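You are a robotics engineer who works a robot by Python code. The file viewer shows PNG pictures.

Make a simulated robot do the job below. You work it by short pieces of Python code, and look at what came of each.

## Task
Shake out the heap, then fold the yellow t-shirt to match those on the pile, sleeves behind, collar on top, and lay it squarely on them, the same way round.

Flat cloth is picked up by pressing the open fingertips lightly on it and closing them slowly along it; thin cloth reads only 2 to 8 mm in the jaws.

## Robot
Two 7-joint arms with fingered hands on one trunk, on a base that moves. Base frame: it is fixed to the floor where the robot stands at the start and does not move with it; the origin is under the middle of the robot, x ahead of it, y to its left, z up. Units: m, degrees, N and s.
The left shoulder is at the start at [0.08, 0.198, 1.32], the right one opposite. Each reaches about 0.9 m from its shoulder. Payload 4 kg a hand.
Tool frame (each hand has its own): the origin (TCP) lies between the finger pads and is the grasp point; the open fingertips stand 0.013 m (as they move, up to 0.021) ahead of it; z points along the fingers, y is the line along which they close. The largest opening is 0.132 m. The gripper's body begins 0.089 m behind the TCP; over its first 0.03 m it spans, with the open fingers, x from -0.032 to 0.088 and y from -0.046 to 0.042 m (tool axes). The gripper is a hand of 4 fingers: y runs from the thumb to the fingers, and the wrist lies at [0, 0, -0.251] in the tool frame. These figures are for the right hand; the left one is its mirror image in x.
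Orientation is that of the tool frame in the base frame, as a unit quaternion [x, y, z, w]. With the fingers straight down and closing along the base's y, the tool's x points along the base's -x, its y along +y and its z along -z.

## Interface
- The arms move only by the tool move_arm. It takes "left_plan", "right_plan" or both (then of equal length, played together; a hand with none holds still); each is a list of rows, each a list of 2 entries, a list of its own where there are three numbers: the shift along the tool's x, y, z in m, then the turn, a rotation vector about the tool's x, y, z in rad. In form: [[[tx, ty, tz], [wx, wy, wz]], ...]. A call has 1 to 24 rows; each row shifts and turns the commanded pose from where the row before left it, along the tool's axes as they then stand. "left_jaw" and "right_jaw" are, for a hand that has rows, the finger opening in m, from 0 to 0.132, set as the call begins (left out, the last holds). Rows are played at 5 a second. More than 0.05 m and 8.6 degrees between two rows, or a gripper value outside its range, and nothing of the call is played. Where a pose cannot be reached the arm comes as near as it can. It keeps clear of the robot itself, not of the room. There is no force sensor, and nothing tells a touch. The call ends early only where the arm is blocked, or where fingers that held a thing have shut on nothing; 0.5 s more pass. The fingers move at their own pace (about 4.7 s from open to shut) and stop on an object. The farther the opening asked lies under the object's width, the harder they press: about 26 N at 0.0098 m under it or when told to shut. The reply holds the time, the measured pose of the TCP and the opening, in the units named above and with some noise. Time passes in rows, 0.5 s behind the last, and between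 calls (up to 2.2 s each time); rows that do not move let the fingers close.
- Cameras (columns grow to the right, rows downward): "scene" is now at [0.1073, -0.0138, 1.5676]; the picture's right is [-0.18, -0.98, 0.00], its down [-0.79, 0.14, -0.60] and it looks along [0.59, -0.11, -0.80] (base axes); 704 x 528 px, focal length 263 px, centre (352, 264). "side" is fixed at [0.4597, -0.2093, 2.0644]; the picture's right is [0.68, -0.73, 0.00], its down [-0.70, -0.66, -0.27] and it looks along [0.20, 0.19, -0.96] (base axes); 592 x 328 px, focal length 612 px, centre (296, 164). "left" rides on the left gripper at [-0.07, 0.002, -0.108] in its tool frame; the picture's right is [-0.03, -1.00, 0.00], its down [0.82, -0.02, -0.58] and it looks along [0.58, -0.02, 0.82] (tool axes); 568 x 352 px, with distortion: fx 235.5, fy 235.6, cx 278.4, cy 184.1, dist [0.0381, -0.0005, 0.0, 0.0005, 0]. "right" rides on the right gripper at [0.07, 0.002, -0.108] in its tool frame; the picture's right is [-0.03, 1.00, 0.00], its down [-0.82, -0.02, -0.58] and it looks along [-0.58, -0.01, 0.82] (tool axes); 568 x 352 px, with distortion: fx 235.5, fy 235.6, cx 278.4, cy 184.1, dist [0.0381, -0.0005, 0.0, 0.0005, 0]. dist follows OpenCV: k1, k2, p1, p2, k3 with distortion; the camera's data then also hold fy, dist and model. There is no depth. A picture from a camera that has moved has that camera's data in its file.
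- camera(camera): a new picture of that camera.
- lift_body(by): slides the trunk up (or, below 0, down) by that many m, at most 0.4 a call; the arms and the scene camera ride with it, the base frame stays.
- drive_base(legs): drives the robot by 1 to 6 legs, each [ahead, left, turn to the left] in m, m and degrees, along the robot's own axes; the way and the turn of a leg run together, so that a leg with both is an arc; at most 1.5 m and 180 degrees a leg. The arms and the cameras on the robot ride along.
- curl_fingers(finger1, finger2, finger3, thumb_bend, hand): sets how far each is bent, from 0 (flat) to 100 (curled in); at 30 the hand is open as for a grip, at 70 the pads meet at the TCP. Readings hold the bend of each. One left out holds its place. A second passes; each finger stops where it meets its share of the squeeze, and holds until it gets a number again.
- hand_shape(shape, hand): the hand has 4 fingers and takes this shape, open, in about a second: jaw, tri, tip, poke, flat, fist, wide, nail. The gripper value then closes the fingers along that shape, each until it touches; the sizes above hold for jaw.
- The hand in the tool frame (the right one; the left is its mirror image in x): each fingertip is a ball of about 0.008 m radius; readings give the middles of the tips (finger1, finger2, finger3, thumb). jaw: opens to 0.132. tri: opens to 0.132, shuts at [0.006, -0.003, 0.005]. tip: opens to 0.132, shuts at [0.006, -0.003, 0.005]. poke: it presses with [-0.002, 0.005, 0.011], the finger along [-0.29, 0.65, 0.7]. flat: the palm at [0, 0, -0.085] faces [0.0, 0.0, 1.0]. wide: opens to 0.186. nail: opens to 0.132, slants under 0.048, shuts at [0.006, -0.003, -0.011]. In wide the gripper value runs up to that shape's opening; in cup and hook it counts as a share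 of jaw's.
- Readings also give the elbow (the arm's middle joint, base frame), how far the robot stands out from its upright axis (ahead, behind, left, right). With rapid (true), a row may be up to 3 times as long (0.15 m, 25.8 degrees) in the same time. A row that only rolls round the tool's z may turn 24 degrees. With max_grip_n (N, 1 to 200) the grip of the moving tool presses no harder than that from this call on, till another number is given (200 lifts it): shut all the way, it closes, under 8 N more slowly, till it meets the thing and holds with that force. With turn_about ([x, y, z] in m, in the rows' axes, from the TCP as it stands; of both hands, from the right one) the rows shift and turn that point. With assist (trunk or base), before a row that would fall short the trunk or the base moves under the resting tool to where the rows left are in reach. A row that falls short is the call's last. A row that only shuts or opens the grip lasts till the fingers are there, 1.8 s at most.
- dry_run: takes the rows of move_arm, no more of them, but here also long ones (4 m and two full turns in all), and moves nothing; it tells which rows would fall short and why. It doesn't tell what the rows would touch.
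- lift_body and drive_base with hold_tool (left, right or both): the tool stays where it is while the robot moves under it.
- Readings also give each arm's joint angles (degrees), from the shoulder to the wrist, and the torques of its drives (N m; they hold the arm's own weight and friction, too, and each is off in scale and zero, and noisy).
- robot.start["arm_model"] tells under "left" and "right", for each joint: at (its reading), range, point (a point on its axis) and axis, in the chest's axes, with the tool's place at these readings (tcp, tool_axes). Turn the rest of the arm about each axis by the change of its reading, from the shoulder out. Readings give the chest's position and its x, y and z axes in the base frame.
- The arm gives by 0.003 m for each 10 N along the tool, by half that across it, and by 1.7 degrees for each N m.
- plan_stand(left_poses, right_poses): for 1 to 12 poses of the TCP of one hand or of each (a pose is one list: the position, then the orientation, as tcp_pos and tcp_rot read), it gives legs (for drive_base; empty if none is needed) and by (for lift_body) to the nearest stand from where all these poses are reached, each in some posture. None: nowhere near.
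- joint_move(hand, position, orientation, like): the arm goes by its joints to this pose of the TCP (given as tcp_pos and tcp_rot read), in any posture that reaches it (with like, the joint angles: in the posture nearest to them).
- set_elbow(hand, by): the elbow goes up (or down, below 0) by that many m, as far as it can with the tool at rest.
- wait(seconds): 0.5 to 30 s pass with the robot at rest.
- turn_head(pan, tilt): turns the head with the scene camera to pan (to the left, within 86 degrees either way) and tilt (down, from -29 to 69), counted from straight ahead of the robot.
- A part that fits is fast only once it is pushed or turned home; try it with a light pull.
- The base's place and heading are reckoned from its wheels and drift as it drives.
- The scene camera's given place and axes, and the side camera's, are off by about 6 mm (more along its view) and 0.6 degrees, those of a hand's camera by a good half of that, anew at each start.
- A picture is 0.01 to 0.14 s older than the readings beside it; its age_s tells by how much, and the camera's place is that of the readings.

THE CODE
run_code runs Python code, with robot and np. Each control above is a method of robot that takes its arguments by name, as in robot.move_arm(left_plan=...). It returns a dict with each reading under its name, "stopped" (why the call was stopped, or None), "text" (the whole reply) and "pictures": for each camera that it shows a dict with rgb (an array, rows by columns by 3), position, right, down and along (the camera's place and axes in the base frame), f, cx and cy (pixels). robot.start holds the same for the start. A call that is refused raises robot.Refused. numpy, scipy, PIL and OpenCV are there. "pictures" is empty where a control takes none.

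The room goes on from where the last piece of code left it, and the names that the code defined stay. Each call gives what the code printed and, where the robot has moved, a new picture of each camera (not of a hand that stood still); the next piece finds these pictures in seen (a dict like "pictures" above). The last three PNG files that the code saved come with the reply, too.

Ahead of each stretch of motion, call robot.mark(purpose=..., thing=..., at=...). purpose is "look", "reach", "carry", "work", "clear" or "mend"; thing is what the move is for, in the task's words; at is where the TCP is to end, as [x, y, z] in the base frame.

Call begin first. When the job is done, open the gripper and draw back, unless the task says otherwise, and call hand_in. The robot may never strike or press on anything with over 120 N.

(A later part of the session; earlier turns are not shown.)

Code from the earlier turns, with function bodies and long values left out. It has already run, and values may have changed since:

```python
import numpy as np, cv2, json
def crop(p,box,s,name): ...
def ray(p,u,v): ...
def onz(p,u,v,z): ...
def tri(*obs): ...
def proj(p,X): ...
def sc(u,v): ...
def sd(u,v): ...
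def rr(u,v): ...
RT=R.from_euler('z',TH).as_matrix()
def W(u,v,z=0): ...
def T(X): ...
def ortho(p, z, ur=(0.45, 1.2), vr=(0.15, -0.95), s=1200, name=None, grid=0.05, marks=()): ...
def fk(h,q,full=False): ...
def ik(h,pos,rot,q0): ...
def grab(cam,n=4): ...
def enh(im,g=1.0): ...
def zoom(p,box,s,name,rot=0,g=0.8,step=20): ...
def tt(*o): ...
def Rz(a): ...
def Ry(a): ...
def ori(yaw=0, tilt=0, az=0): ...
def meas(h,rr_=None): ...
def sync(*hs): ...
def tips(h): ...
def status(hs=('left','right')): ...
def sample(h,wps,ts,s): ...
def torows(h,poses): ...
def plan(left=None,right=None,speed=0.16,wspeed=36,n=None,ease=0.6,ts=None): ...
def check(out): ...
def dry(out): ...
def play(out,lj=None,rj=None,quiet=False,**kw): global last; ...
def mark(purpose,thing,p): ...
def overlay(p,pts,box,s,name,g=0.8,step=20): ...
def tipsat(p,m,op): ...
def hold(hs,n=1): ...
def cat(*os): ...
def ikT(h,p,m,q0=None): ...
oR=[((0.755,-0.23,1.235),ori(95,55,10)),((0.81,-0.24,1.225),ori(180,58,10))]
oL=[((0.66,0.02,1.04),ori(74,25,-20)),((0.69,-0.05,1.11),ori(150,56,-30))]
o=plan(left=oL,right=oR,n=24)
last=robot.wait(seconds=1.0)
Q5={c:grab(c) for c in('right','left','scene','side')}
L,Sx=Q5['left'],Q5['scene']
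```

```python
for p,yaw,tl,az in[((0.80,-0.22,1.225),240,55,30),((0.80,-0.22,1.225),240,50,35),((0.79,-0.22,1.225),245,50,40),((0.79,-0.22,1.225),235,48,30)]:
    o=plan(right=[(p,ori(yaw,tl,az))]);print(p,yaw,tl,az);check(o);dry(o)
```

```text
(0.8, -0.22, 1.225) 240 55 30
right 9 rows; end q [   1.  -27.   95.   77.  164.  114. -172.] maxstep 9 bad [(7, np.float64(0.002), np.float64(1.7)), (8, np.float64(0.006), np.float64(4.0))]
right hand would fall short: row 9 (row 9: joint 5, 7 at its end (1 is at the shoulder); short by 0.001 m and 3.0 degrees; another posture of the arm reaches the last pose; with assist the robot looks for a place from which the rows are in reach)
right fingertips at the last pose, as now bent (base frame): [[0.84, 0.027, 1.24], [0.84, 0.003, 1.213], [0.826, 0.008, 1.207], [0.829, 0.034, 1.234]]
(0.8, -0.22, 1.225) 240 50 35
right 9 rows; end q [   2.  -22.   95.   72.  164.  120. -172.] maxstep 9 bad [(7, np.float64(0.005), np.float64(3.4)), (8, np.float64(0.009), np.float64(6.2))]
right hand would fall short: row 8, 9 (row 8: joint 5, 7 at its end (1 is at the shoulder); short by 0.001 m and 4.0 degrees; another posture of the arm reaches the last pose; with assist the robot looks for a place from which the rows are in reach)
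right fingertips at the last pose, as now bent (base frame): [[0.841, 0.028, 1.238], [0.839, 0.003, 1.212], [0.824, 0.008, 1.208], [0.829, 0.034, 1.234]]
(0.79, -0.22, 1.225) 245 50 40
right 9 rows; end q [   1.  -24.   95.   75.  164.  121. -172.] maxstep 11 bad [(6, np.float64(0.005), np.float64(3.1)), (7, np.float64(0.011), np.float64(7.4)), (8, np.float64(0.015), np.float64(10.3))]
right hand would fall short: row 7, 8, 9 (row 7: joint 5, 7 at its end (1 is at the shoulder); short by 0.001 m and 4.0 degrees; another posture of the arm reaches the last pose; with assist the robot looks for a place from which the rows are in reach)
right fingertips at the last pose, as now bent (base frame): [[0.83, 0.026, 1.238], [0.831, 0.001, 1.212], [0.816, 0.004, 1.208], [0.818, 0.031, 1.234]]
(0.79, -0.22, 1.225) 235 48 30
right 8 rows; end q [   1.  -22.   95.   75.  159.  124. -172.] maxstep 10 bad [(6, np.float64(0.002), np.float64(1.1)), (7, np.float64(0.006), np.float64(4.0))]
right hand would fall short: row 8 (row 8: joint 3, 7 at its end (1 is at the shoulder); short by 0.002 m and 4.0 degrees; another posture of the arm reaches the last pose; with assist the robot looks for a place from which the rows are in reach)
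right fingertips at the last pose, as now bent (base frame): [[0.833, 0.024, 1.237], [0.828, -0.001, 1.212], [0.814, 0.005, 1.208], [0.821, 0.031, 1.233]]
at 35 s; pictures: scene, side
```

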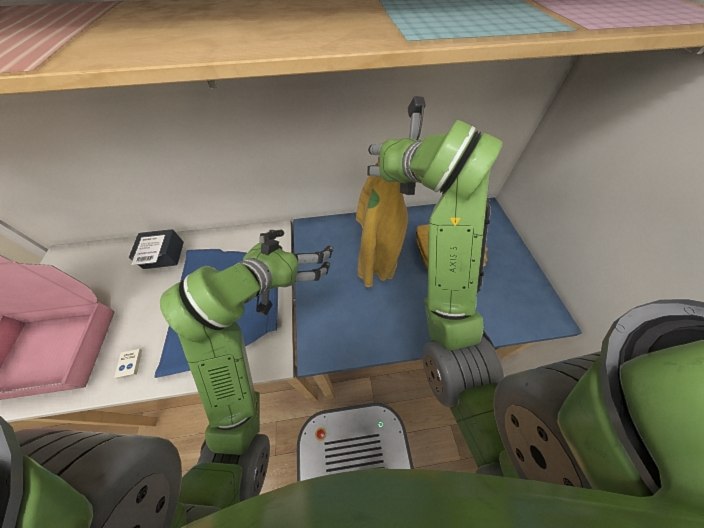

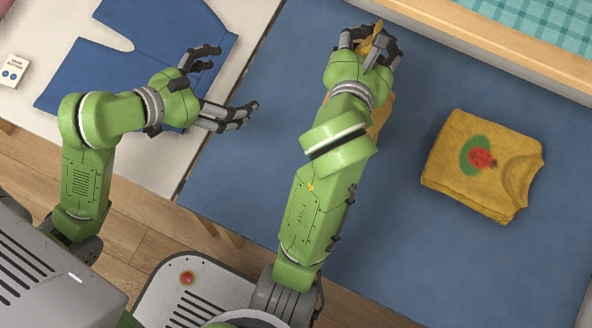

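```python
o=plan(left=[((0.74,-0.06,1.125),ori(140,54,-40))],right=[((0.805,-0.235,1.225),ori(231,55,28))],n=9);check(o);dry(o)
mark('reach','yellow t-shirt (shoulder)',(0.82,-0.17,1.11))
play(o,lj=0.075)
last=robot.wait(seconds=0.8)
Q6={c:grab(c) for c in('right','left','scene','side')}
zoom(Q6['scene'],(300,120,460,300),6,'a.png')
zoom(Q6['left'],(0,0,568,352),2.4,'b.png',step=40)
zoom(Q6['side'],(250,0,420,160),6,'c.png')
```

```text
left 9 rows; end q [ -5.  -8.  38. 122. 163. 127.  29.] maxstep 2 bad []
right 9 rows; end q [   6.  -14.   81.   84.  164.  124. -172.] maxstep 8 bad []
every row is in reach
left fingertips at the last pose, as now bent (base frame): [[0.697, 0.101, 1.108], [0.717, 0.092, 1.137], [0.763, 0.199, 1.137], [0.744, 0.207, 1.108]]
right fingertips at the last pose, as now bent (base frame): [[0.851, 0.012, 1.239], [0.847, -0.01, 1.211], [0.834, -0.003, 1.207], [0.84, 0.02, 1.235]]
t 37.6 stopped None chest [ 0.2391 -0.106   1.3196]
left [ 0.7398 -0.0604  1.126 ] err [-0.0002 -0.0004  0.001 ] ang 0.2 jaw 0.0737 q [-4.8, -8.4, 37.6, 122.1, 163.8, 126.7, 28.4]
right [ 0.8048 -0.2348  1.2246] err [-0.0002  0.0002 -0.0004] ang 0.1 jaw 0.0 q [5.5, -15.3, 80.8, 85.2, 164.1, 123.5, -171.8]
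at 39 s; pictures: scene, right, left, side, a.png, b.png, c.png
```

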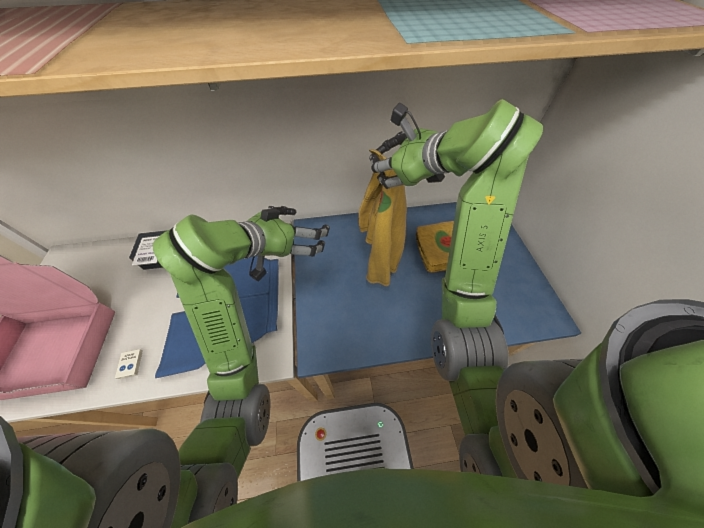

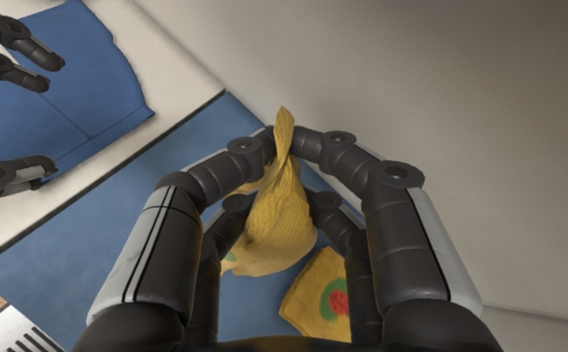

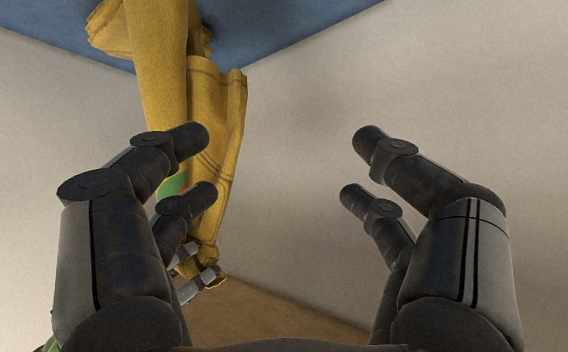

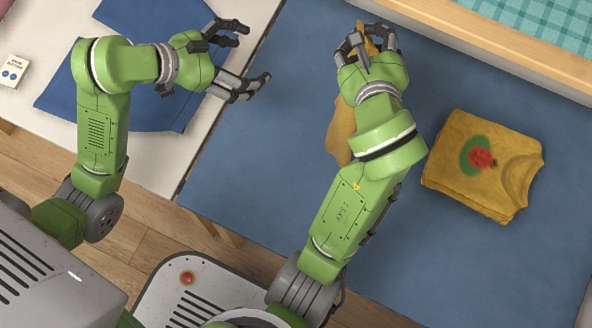

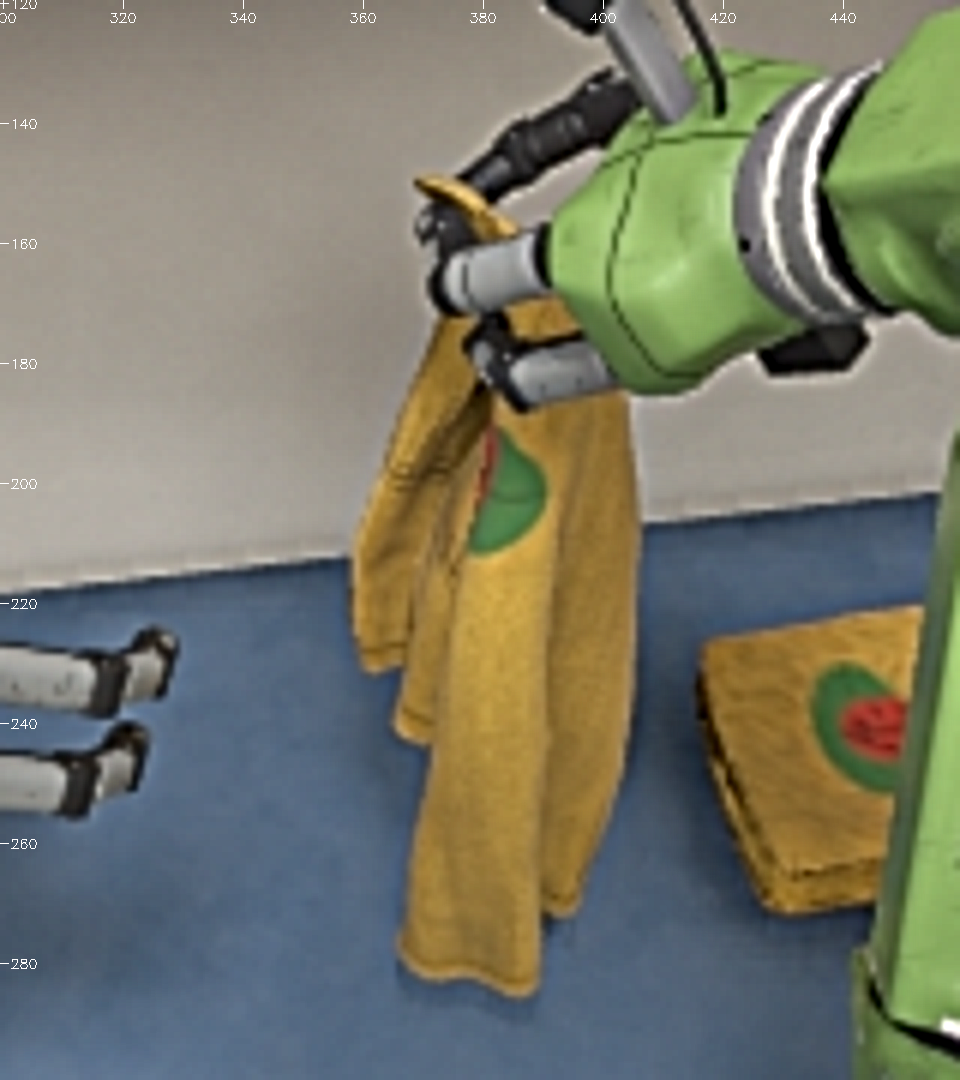

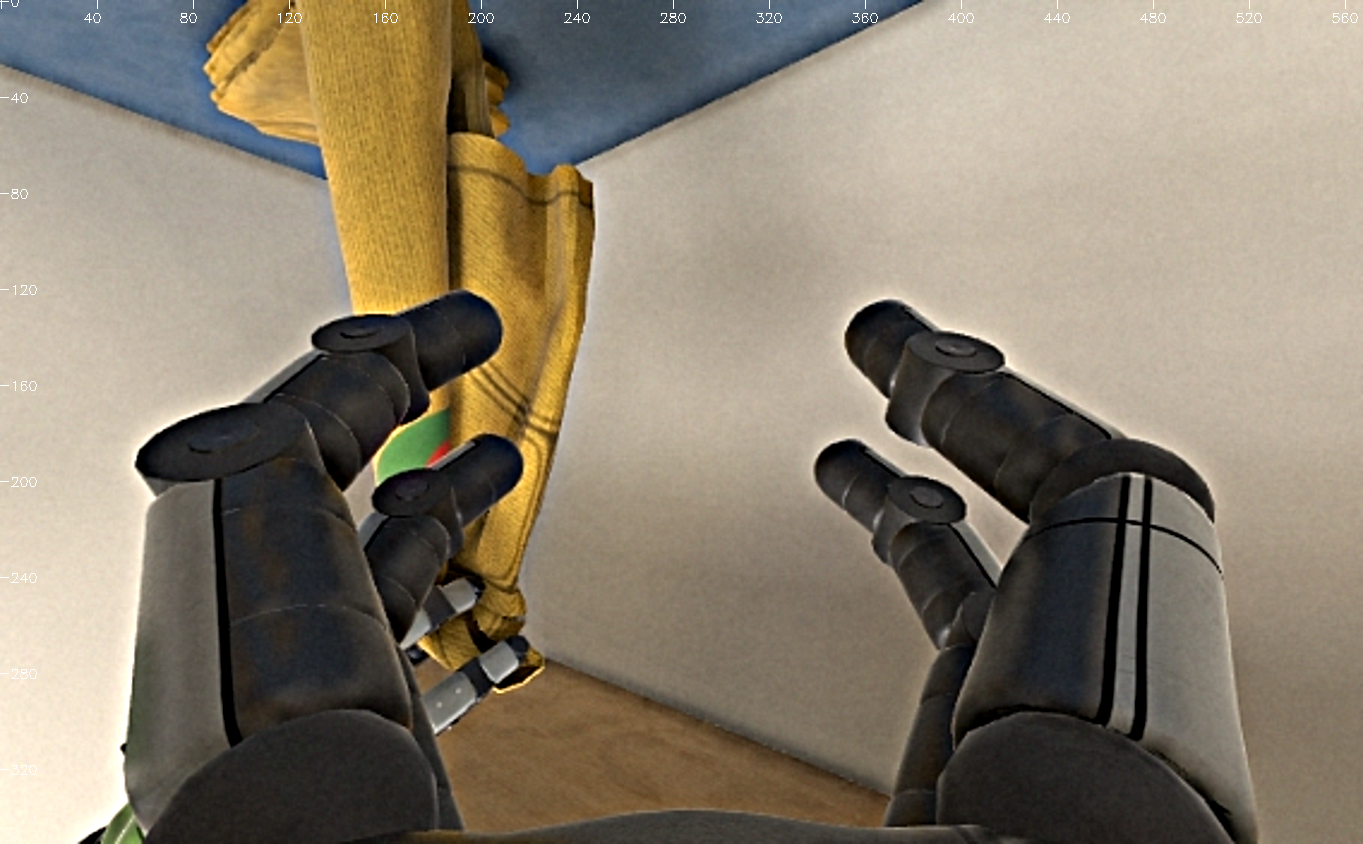

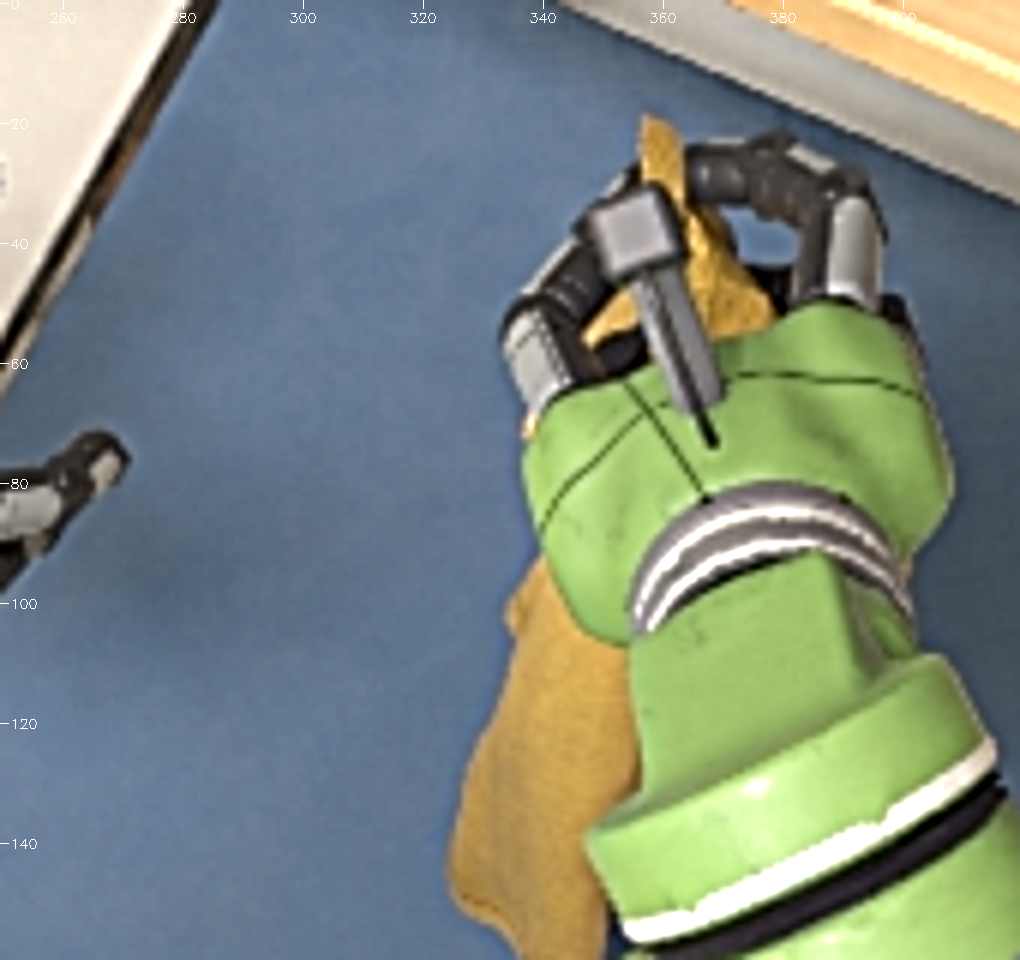

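```python
L,Sx=Q6['left'],Q6['scene']
print('cuff corner',tt((L,237,69),(Sx,361,231)),tt((L,247,76),(Sx,358,225)))
print('armhole top',tt((L,228,177),(Sx,365,198)),tt((L,232,177),(Sx,364,198)))
print('cuff lower',tt((L,205,57),(Sx,366,242)))
print('leaf bottom',tt((L,186,171),(Sx,378,211)))
print('neck',tt((L,212,243),(Sx,373,172)))
zoom(L,(140,40,290,290),4.5,'a.png',rot=180,step=0)
```

```text
cuff corner (array([ 0.8375, -0.209 ,  0.9836]), [0.0003, 0.0003]) (array([ 0.852 , -0.2033,  0.9905]), [0.0029, 0.0029])
armhole top (array([ 0.8276, -0.2125,  1.1189]), [0.0015, 0.0015]) (array([ 0.8303, -0.2098,  1.1181]), [0.0027, 0.0027])
cuff lower (array([ 0.796 , -0.2166,  0.9841]), [0.0004, 0.0004])
leaf bottom (array([ 0.7858, -0.2373,  1.1133]), [0.0019, 0.0019])
neck (array([ 0.8162, -0.2251,  1.2006]), [0.0009, 0.0009])
at 39 s; pictures: a.png
```

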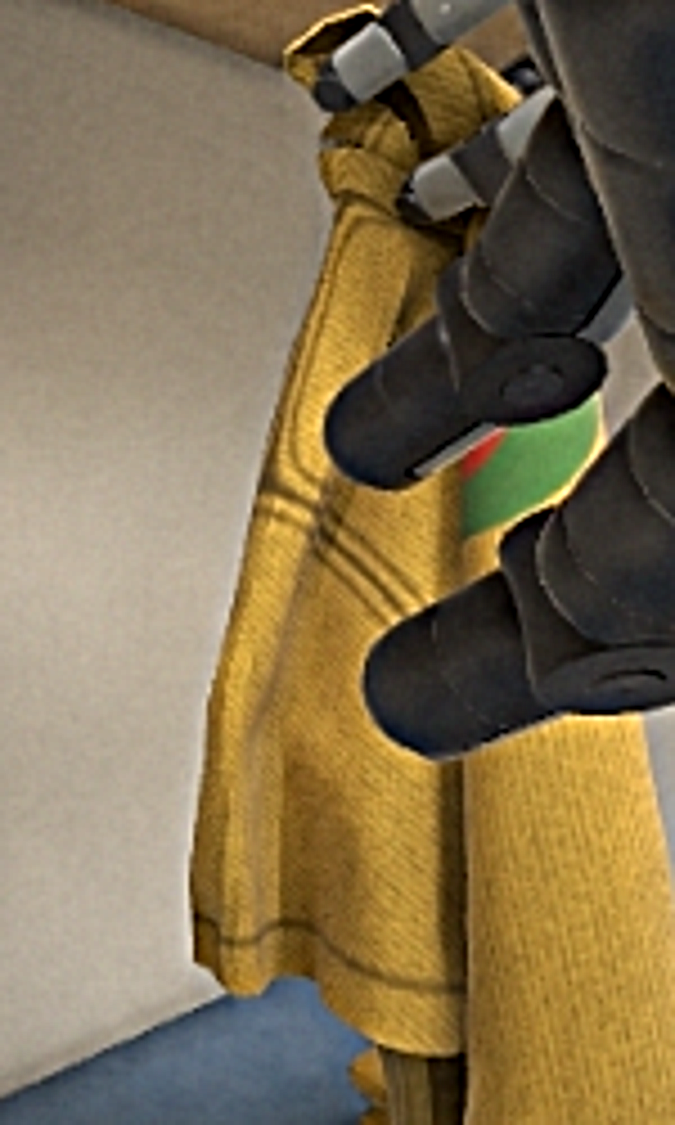

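```python
m=ori(142,56,-38);g=np.array([0.8445,-0.2235,1.103]);pre=g-np.array([0.788,-0.616,0])*0.06+[0,0,0.008]
o=plan(left=[(pre,m),(g,m)],speed=0.11);check(o);dry(o)
mark('reach','yellow t-shirt (shoulder)',g)
play(o,lj=0.044)
Q7={c:grab(c) for c in('left','scene')}
zoom(Q7['scene'],(300,120,460,300),6,'a.png')
zoom(Q7['left'],(130,0,430,330),3.2,'b.png',step=40)
```

```text
left 10 rows; end q [-28.  14.  25.  98. 159.  97.  53.] maxstep 4 bad []
every row is in reach
left fingertips at the last pose, as now bent (base frame): [[0.851, -0.016, 1.085], [0.87, -0.023, 1.115], [0.903, 0.061, 1.115], [0.884, 0.068, 1.086]]
t 41.3 stopped None chest [ 0.2397 -0.1066  1.3189]
left [ 0.8444 -0.224   1.1031] err [-0.0001 -0.0005  0.0001] ang 0.3 jaw 0.0447 q [-27.5, 13.7, 25.0, 98.2, 159.1, 97.9, 52.9]
at 43 s; pictures: scene, left, side, a.png, b.png
```

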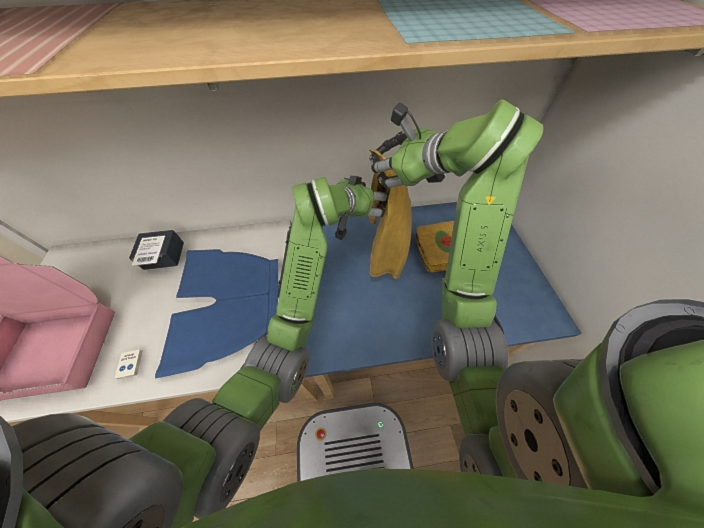

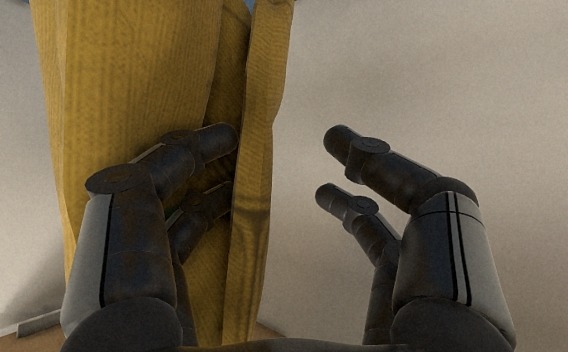

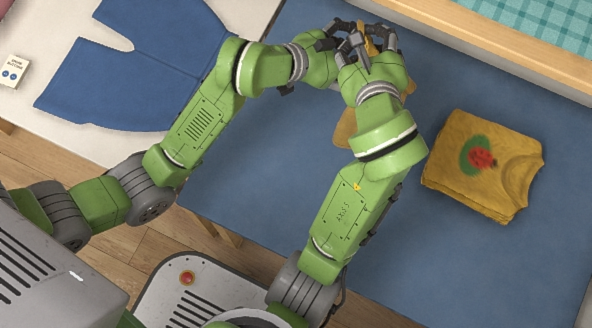

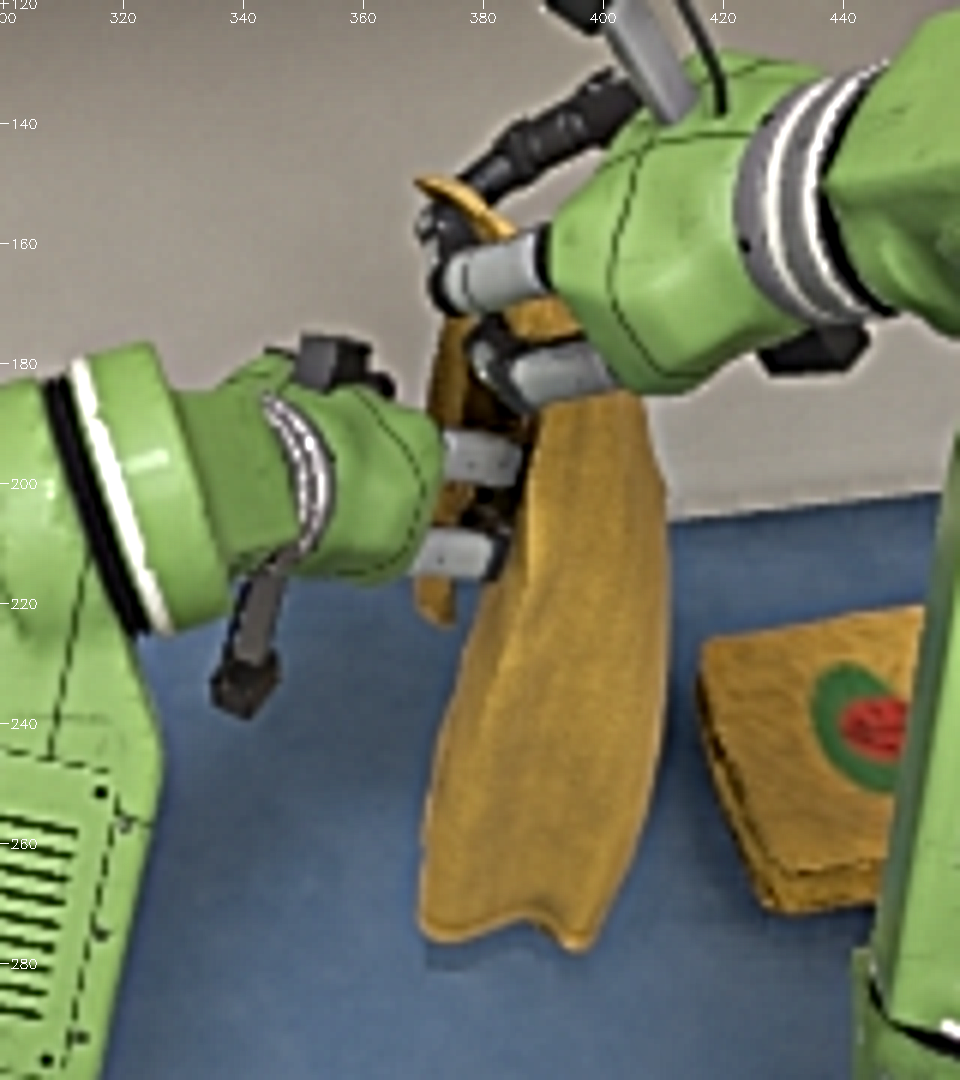

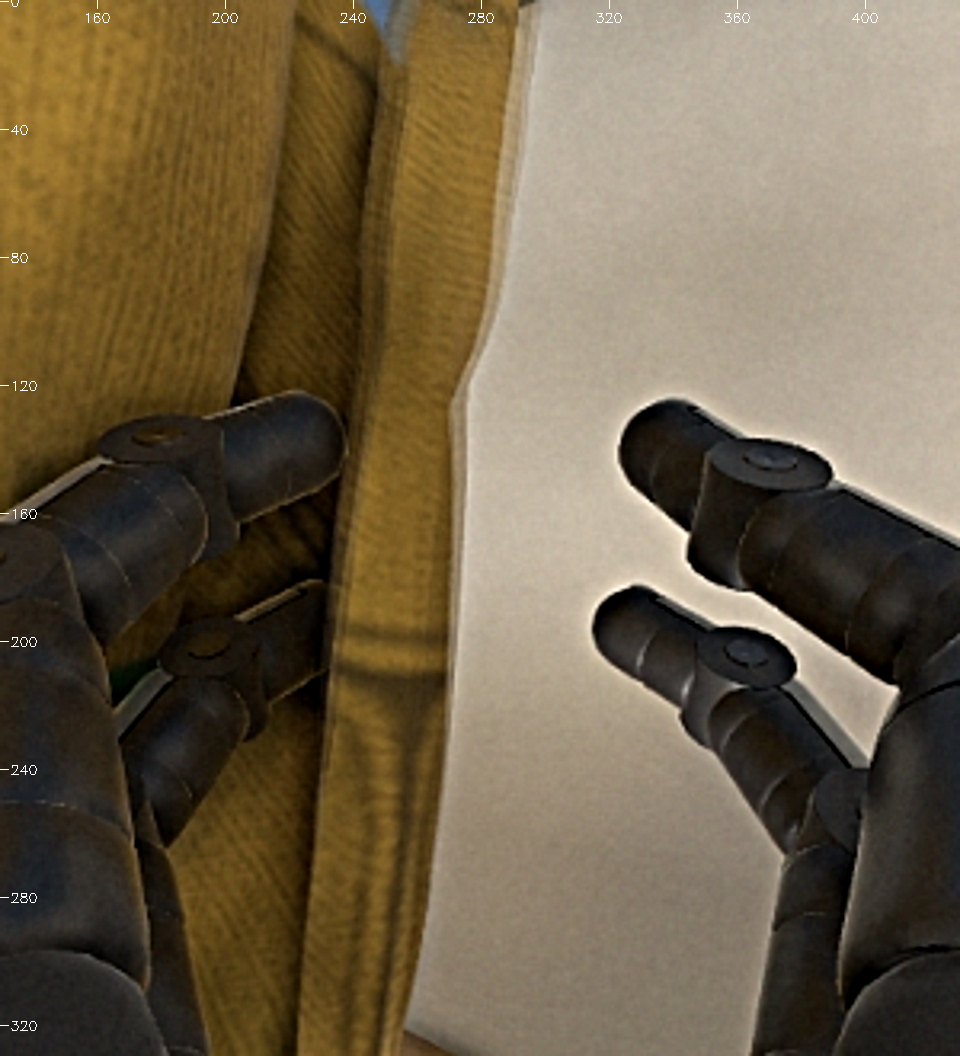

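```python
play(hold(['left'],2),lj=0.0);print(last['left_bend'])
oL=[((0.845,-0.19,1.14),ori(130,56,-33)),((0.84,-0.14,1.22),ori(100,56,-22)),((0.83,-0.13,1.25),ori(70,56,-15))]
oR=[((0.775,-0.265,1.24),ori(222,55,25)),((0.73,-0.35,1.17),ori(140,55,22)),((0.72,-0.33,1.03),ori(35,55,30))]
o=plan(left=oL,right=oR,n=36,ts=np.array([0,0.27,0.6,1.0]));check(o);dry(o)
```

```text
t 45.9 stopped None chest [ 0.2395 -0.1064  1.3189]
left [ 0.8443 -0.2245  1.1031] err [-0.0002 -0.001   0.0001] ang 0.3 jaw 0.0 q [-27.6, 13.7, 25.0, 98.2, 159.1, 97.7, 53.1]
[67.0, 69.0, 70.0, 70.0]
left 41 rows; end q [-29.  11.  57.  89. 124. 127. -45.] maxstep 4 bad []
right 41 rows; end q [ 25.  10. -12. 147. 164. 139.   2.] maxstep 15 bad [(30, np.float64(0.002), np.float64(1.6)), (31, np.float64(0.002), np.float64(2.4)), (32, np.float64(0.003), np.float64(3.2)), (33, np.float64(0.004), np.float64(4.1)), (34, np.float64(0.005), np.float64(4.9)), (35, np.float64(0.006), np.float64(5.7)), (36, np.float64(0.007), np.float64(6.5)), (37, np.float64(0.008), np.float64(7.2)), (38, np.float64(0.008), np.float64(7.9)), (39, np.float64(0.009), np.float64(8.4)), (40, np.float64(0.01), np.float64(8.9))]
every row is in reach
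left fingertips at the last pose, as now bent (base frame): [[0.84, 0.113, 1.202], [0.85, 0.083, 1.219], [0.858, 0.09, 1.23], [0.847, 0.121, 1.212]]
right fingertips at the last pose, as now bent (base frame): [[0.814, -0.143, 1.164], [0.787, -0.122, 1.151], [0.789, -0.112, 1.164], [0.817, -0.134, 1.174]]
at 48 s; pictures: scene, left, side
```

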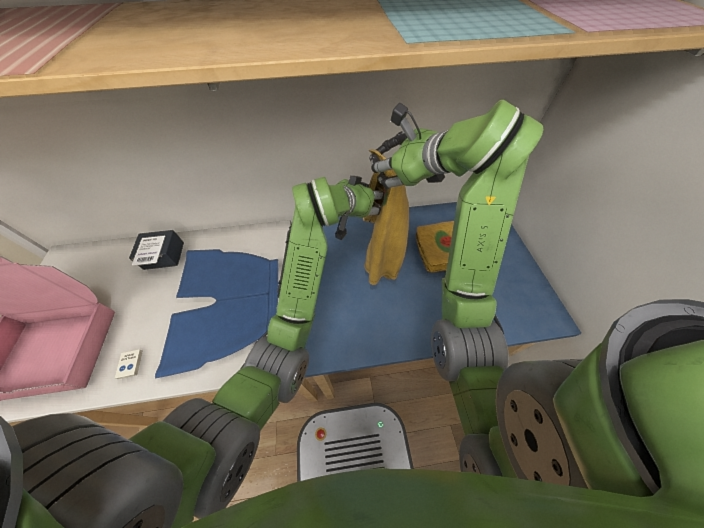

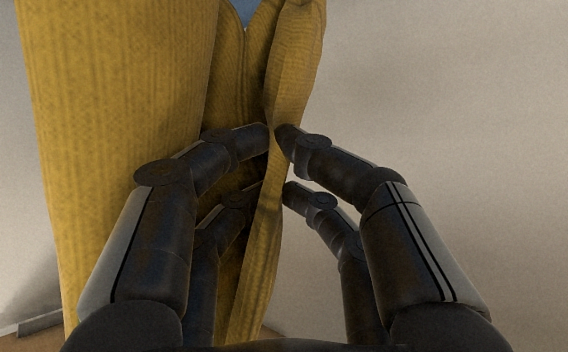

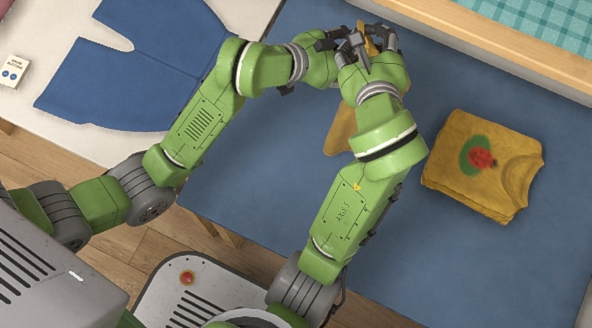

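```python
oL=[((0.845,-0.19,1.14),ori(130,56,-33)),((0.84,-0.12,1.22),ori(100,56,-22)),((0.83,-0.09,1.25),ori(70,56,-12))]
oR=[((0.775,-0.265,1.24),ori(222,55,25)),((0.73,-0.32,1.17),ori(140,53,20)),((0.73,-0.26,1.04),ori(30,50,26))]
o=plan(left=oL,right=oR,n=36,ts=np.array([0,0.27,0.62,1.0]),ease=0.4);check(o)
oa={h:p[:17] for h,p in o.items()};ob={h:p[17:] for h,p in o.items()}
mark('work','yellow t-shirt (hand over to the shoulder)',(0.83,-0.09,1.25))
play(oa,rj=0.06)
```

```text
left 41 rows; end q [-24.   8.  60.  91. 124. 129. -49.] maxstep 4 bad []
right 41 rows; end q [  9.   2.  -6. 147. 164. 122.  23.] maxstep 13 bad []
t 52.0 stopped None chest [ 0.2391 -0.1064  1.3189]
left [ 0.8437 -0.1647  1.1696] err [-0.0003 -0.0004  0.0001] ang 0.2 jaw 0.0 q [-24.6, 13.1, 36.1, 99.3, 145.8, 114.3, 17.9]
right [ 0.7547 -0.2882  1.2274] err [-0.0005  0.0001  0.0012] ang 0.1 jaw 0.0603 q [15.0, -22.9, 81.8, 97.2, 162.2, 133.0, -142.8]
at 52 s; pictures: scene, right, left, side
```

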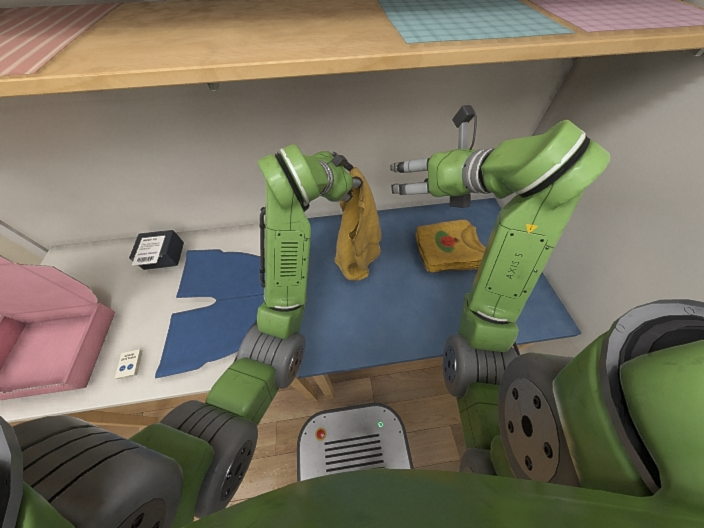

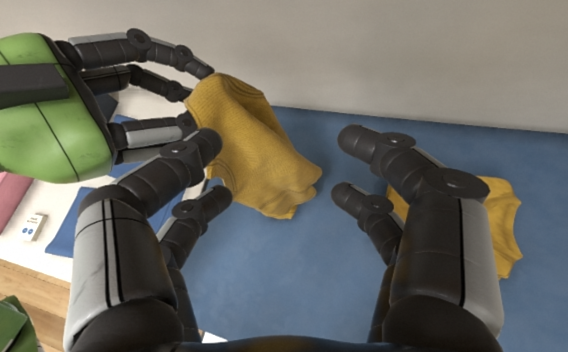

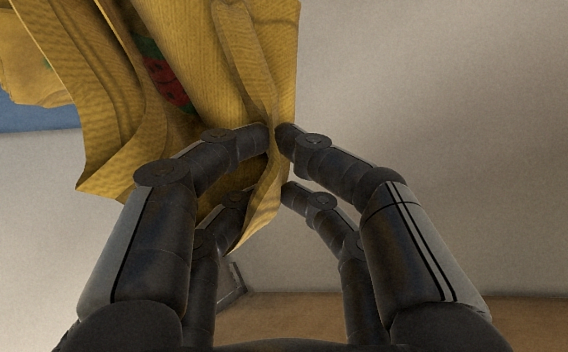

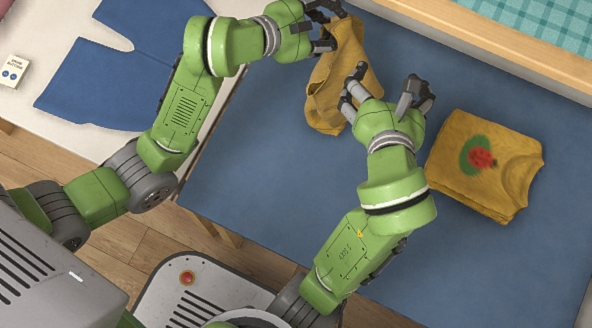

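```python
mark('reach','yellow t-shirt (other shoulder)',(0.80,-0.14,1.0))
dry(ob);play(ob)
last=robot.wait(seconds=0.8)
Q8={c:grab(c) for c in('right','left','scene','side')}
zoom(Q8['scene'],(270,110,430,300),6,'a.png')
zoom(Q8['right'],(0,0,568,352),2.4,'b.png',step=40,rot=0)
zoom(Q8['left'],(0,0,568,352),2.4,'c.png',step=40)
```

```text
every row is in reach
left fingertips at the last pose, as now bent (base frame): [[0.82, 0.167, 1.239], [0.823, 0.131, 1.238], [0.831, 0.13, 1.25], [0.828, 0.167, 1.251]]
right fingertips at the last pose, as now bent (base frame): [[0.742, -0.022, 1.022], [0.757, -0.005, 1.049], [0.811, -0.059, 1.053], [0.795, -0.076, 1.025]]
t 57.9 stopped None chest [ 0.2388 -0.1062  1.3164]
left [ 0.8295 -0.0898  1.2506] err [-0.0005  0.0002  0.0006] ang 0.2 jaw 0.0 q [-24.5, 7.4, 61.1, 89.7, 123.2, 128.9, -49.8]
right [ 0.7292 -0.2589  1.0423] err [-0.0008  0.0011  0.0023] ang 0.4 jaw 0.0603 q [9.5, -8.5, 13.3, 137.5, 164.9, 120.4, 24.0]
at 59 s; pictures: scene, right, left, side, a.png, b.png, c.png
```

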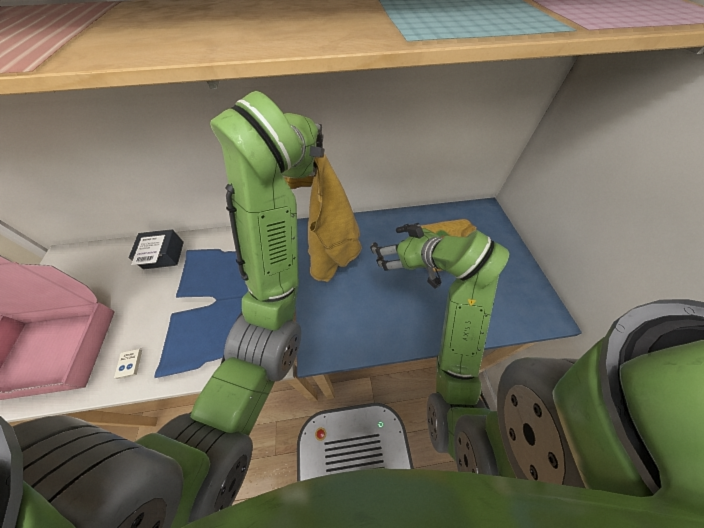

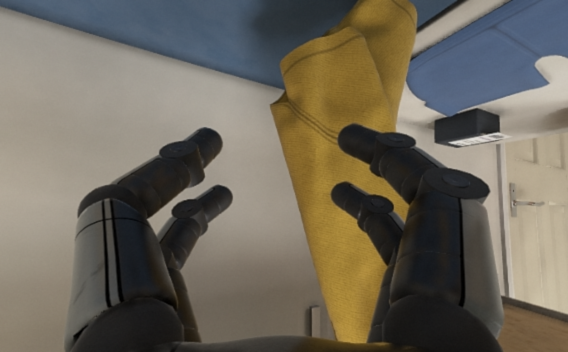

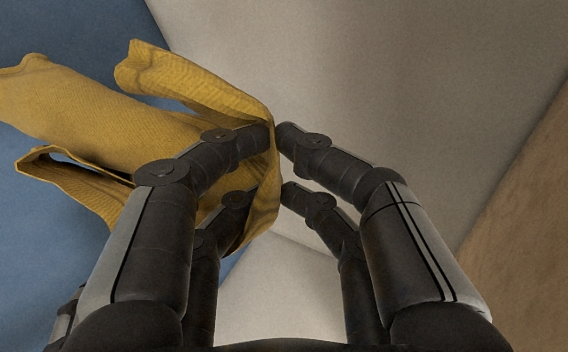

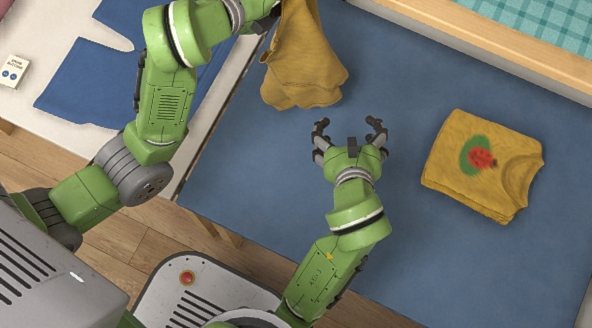

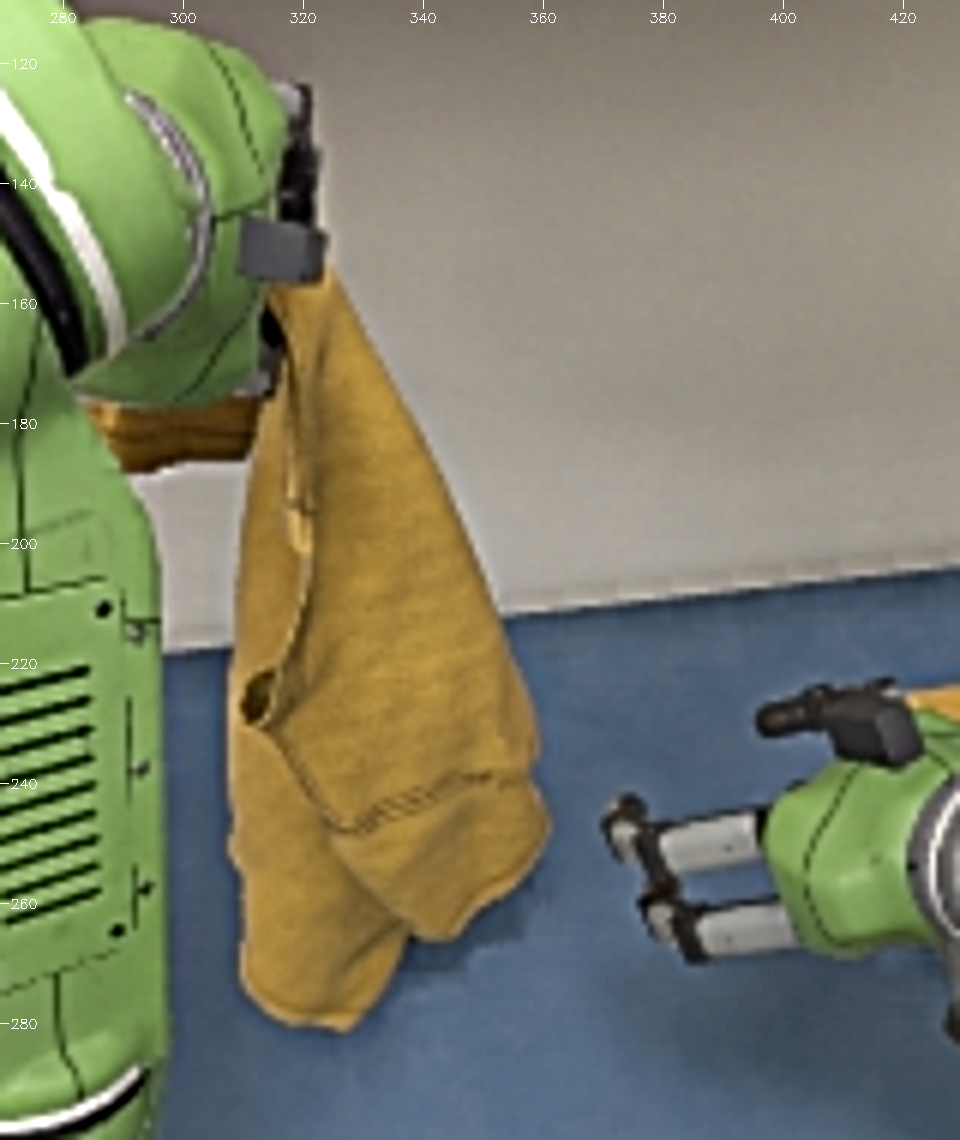

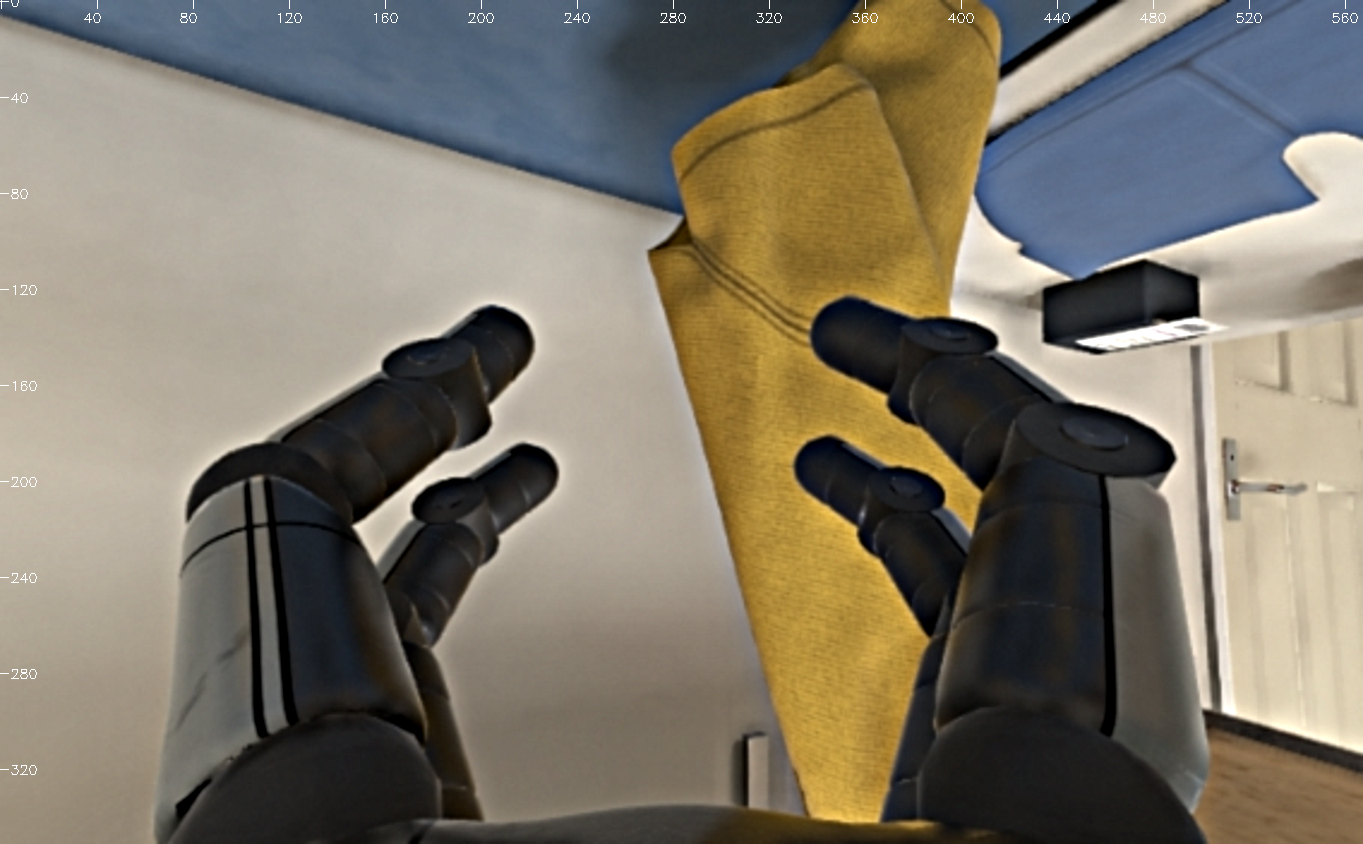

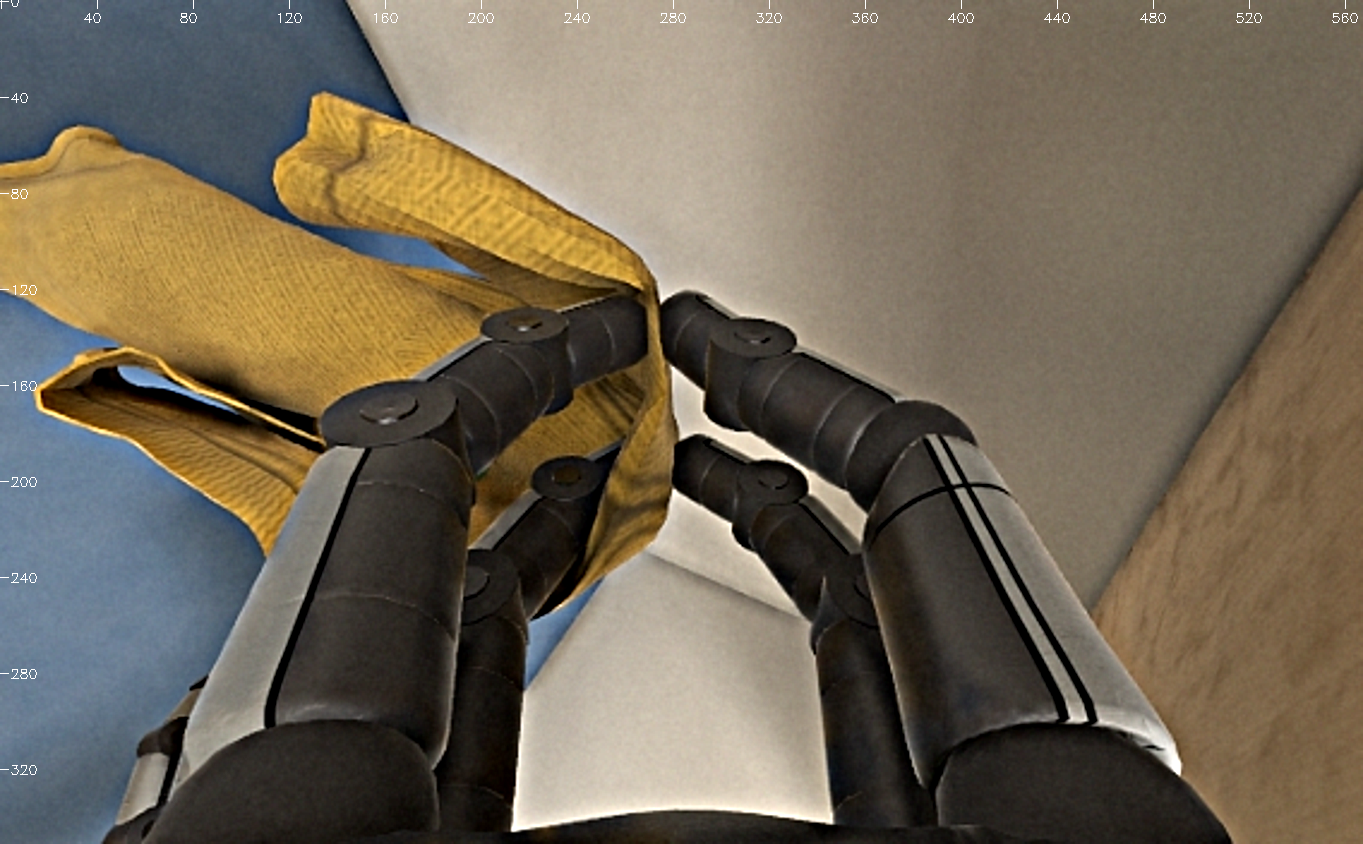

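```python
Rr,Sx,Sd=Q8['right'],Q8['scene'],Q8['side']
zoom(Sd,(250,0,370,125),8,'a.png');zoom(Rr,(250,0,430,200),5,'b.png')
print('armpit',tt((Rr,270,104),(Sx,359,235)))
print('cuff low',tt((Rr,279,62),(Sx,361,247)))
print('cuff top',tt((Rr,352,26),(Sx,341,266)))
print('cuff seam top',tt((Rr,362,35),(Sx,337,262)))
for v_ in (100,110,120,130):print(v_,tt((Rr,388+(v_-100)*.25,v_),(Sx,325.5,247.5)))
```

```text
armpit (array([ 0.8572, -0.2077,  0.9418]), [0.001, 0.001])
cuff low (array([ 0.8358, -0.2105,  0.9056]), [0.0013, 0.0013])
cuff top (array([ 0.7996, -0.1424,  0.8646]), [0.0018, 0.0018])
cuff seam top (array([ 0.8032, -0.1299,  0.8737]), [0.0078, 0.0078])
100 (array([ 0.8014, -0.0981,  0.9456]), [0.0146, 0.0146])
110 (array([ 0.7955, -0.0988,  0.9573]), [0.0121, 0.0121])
120 (array([ 0.7896, -0.0995,  0.9686]), [0.0097, 0.0097])
130 (array([ 0.7839, -0.1003,  0.9796]), [0.0074, 0.0074])
at 59 s; pictures: a.png, b.png
```

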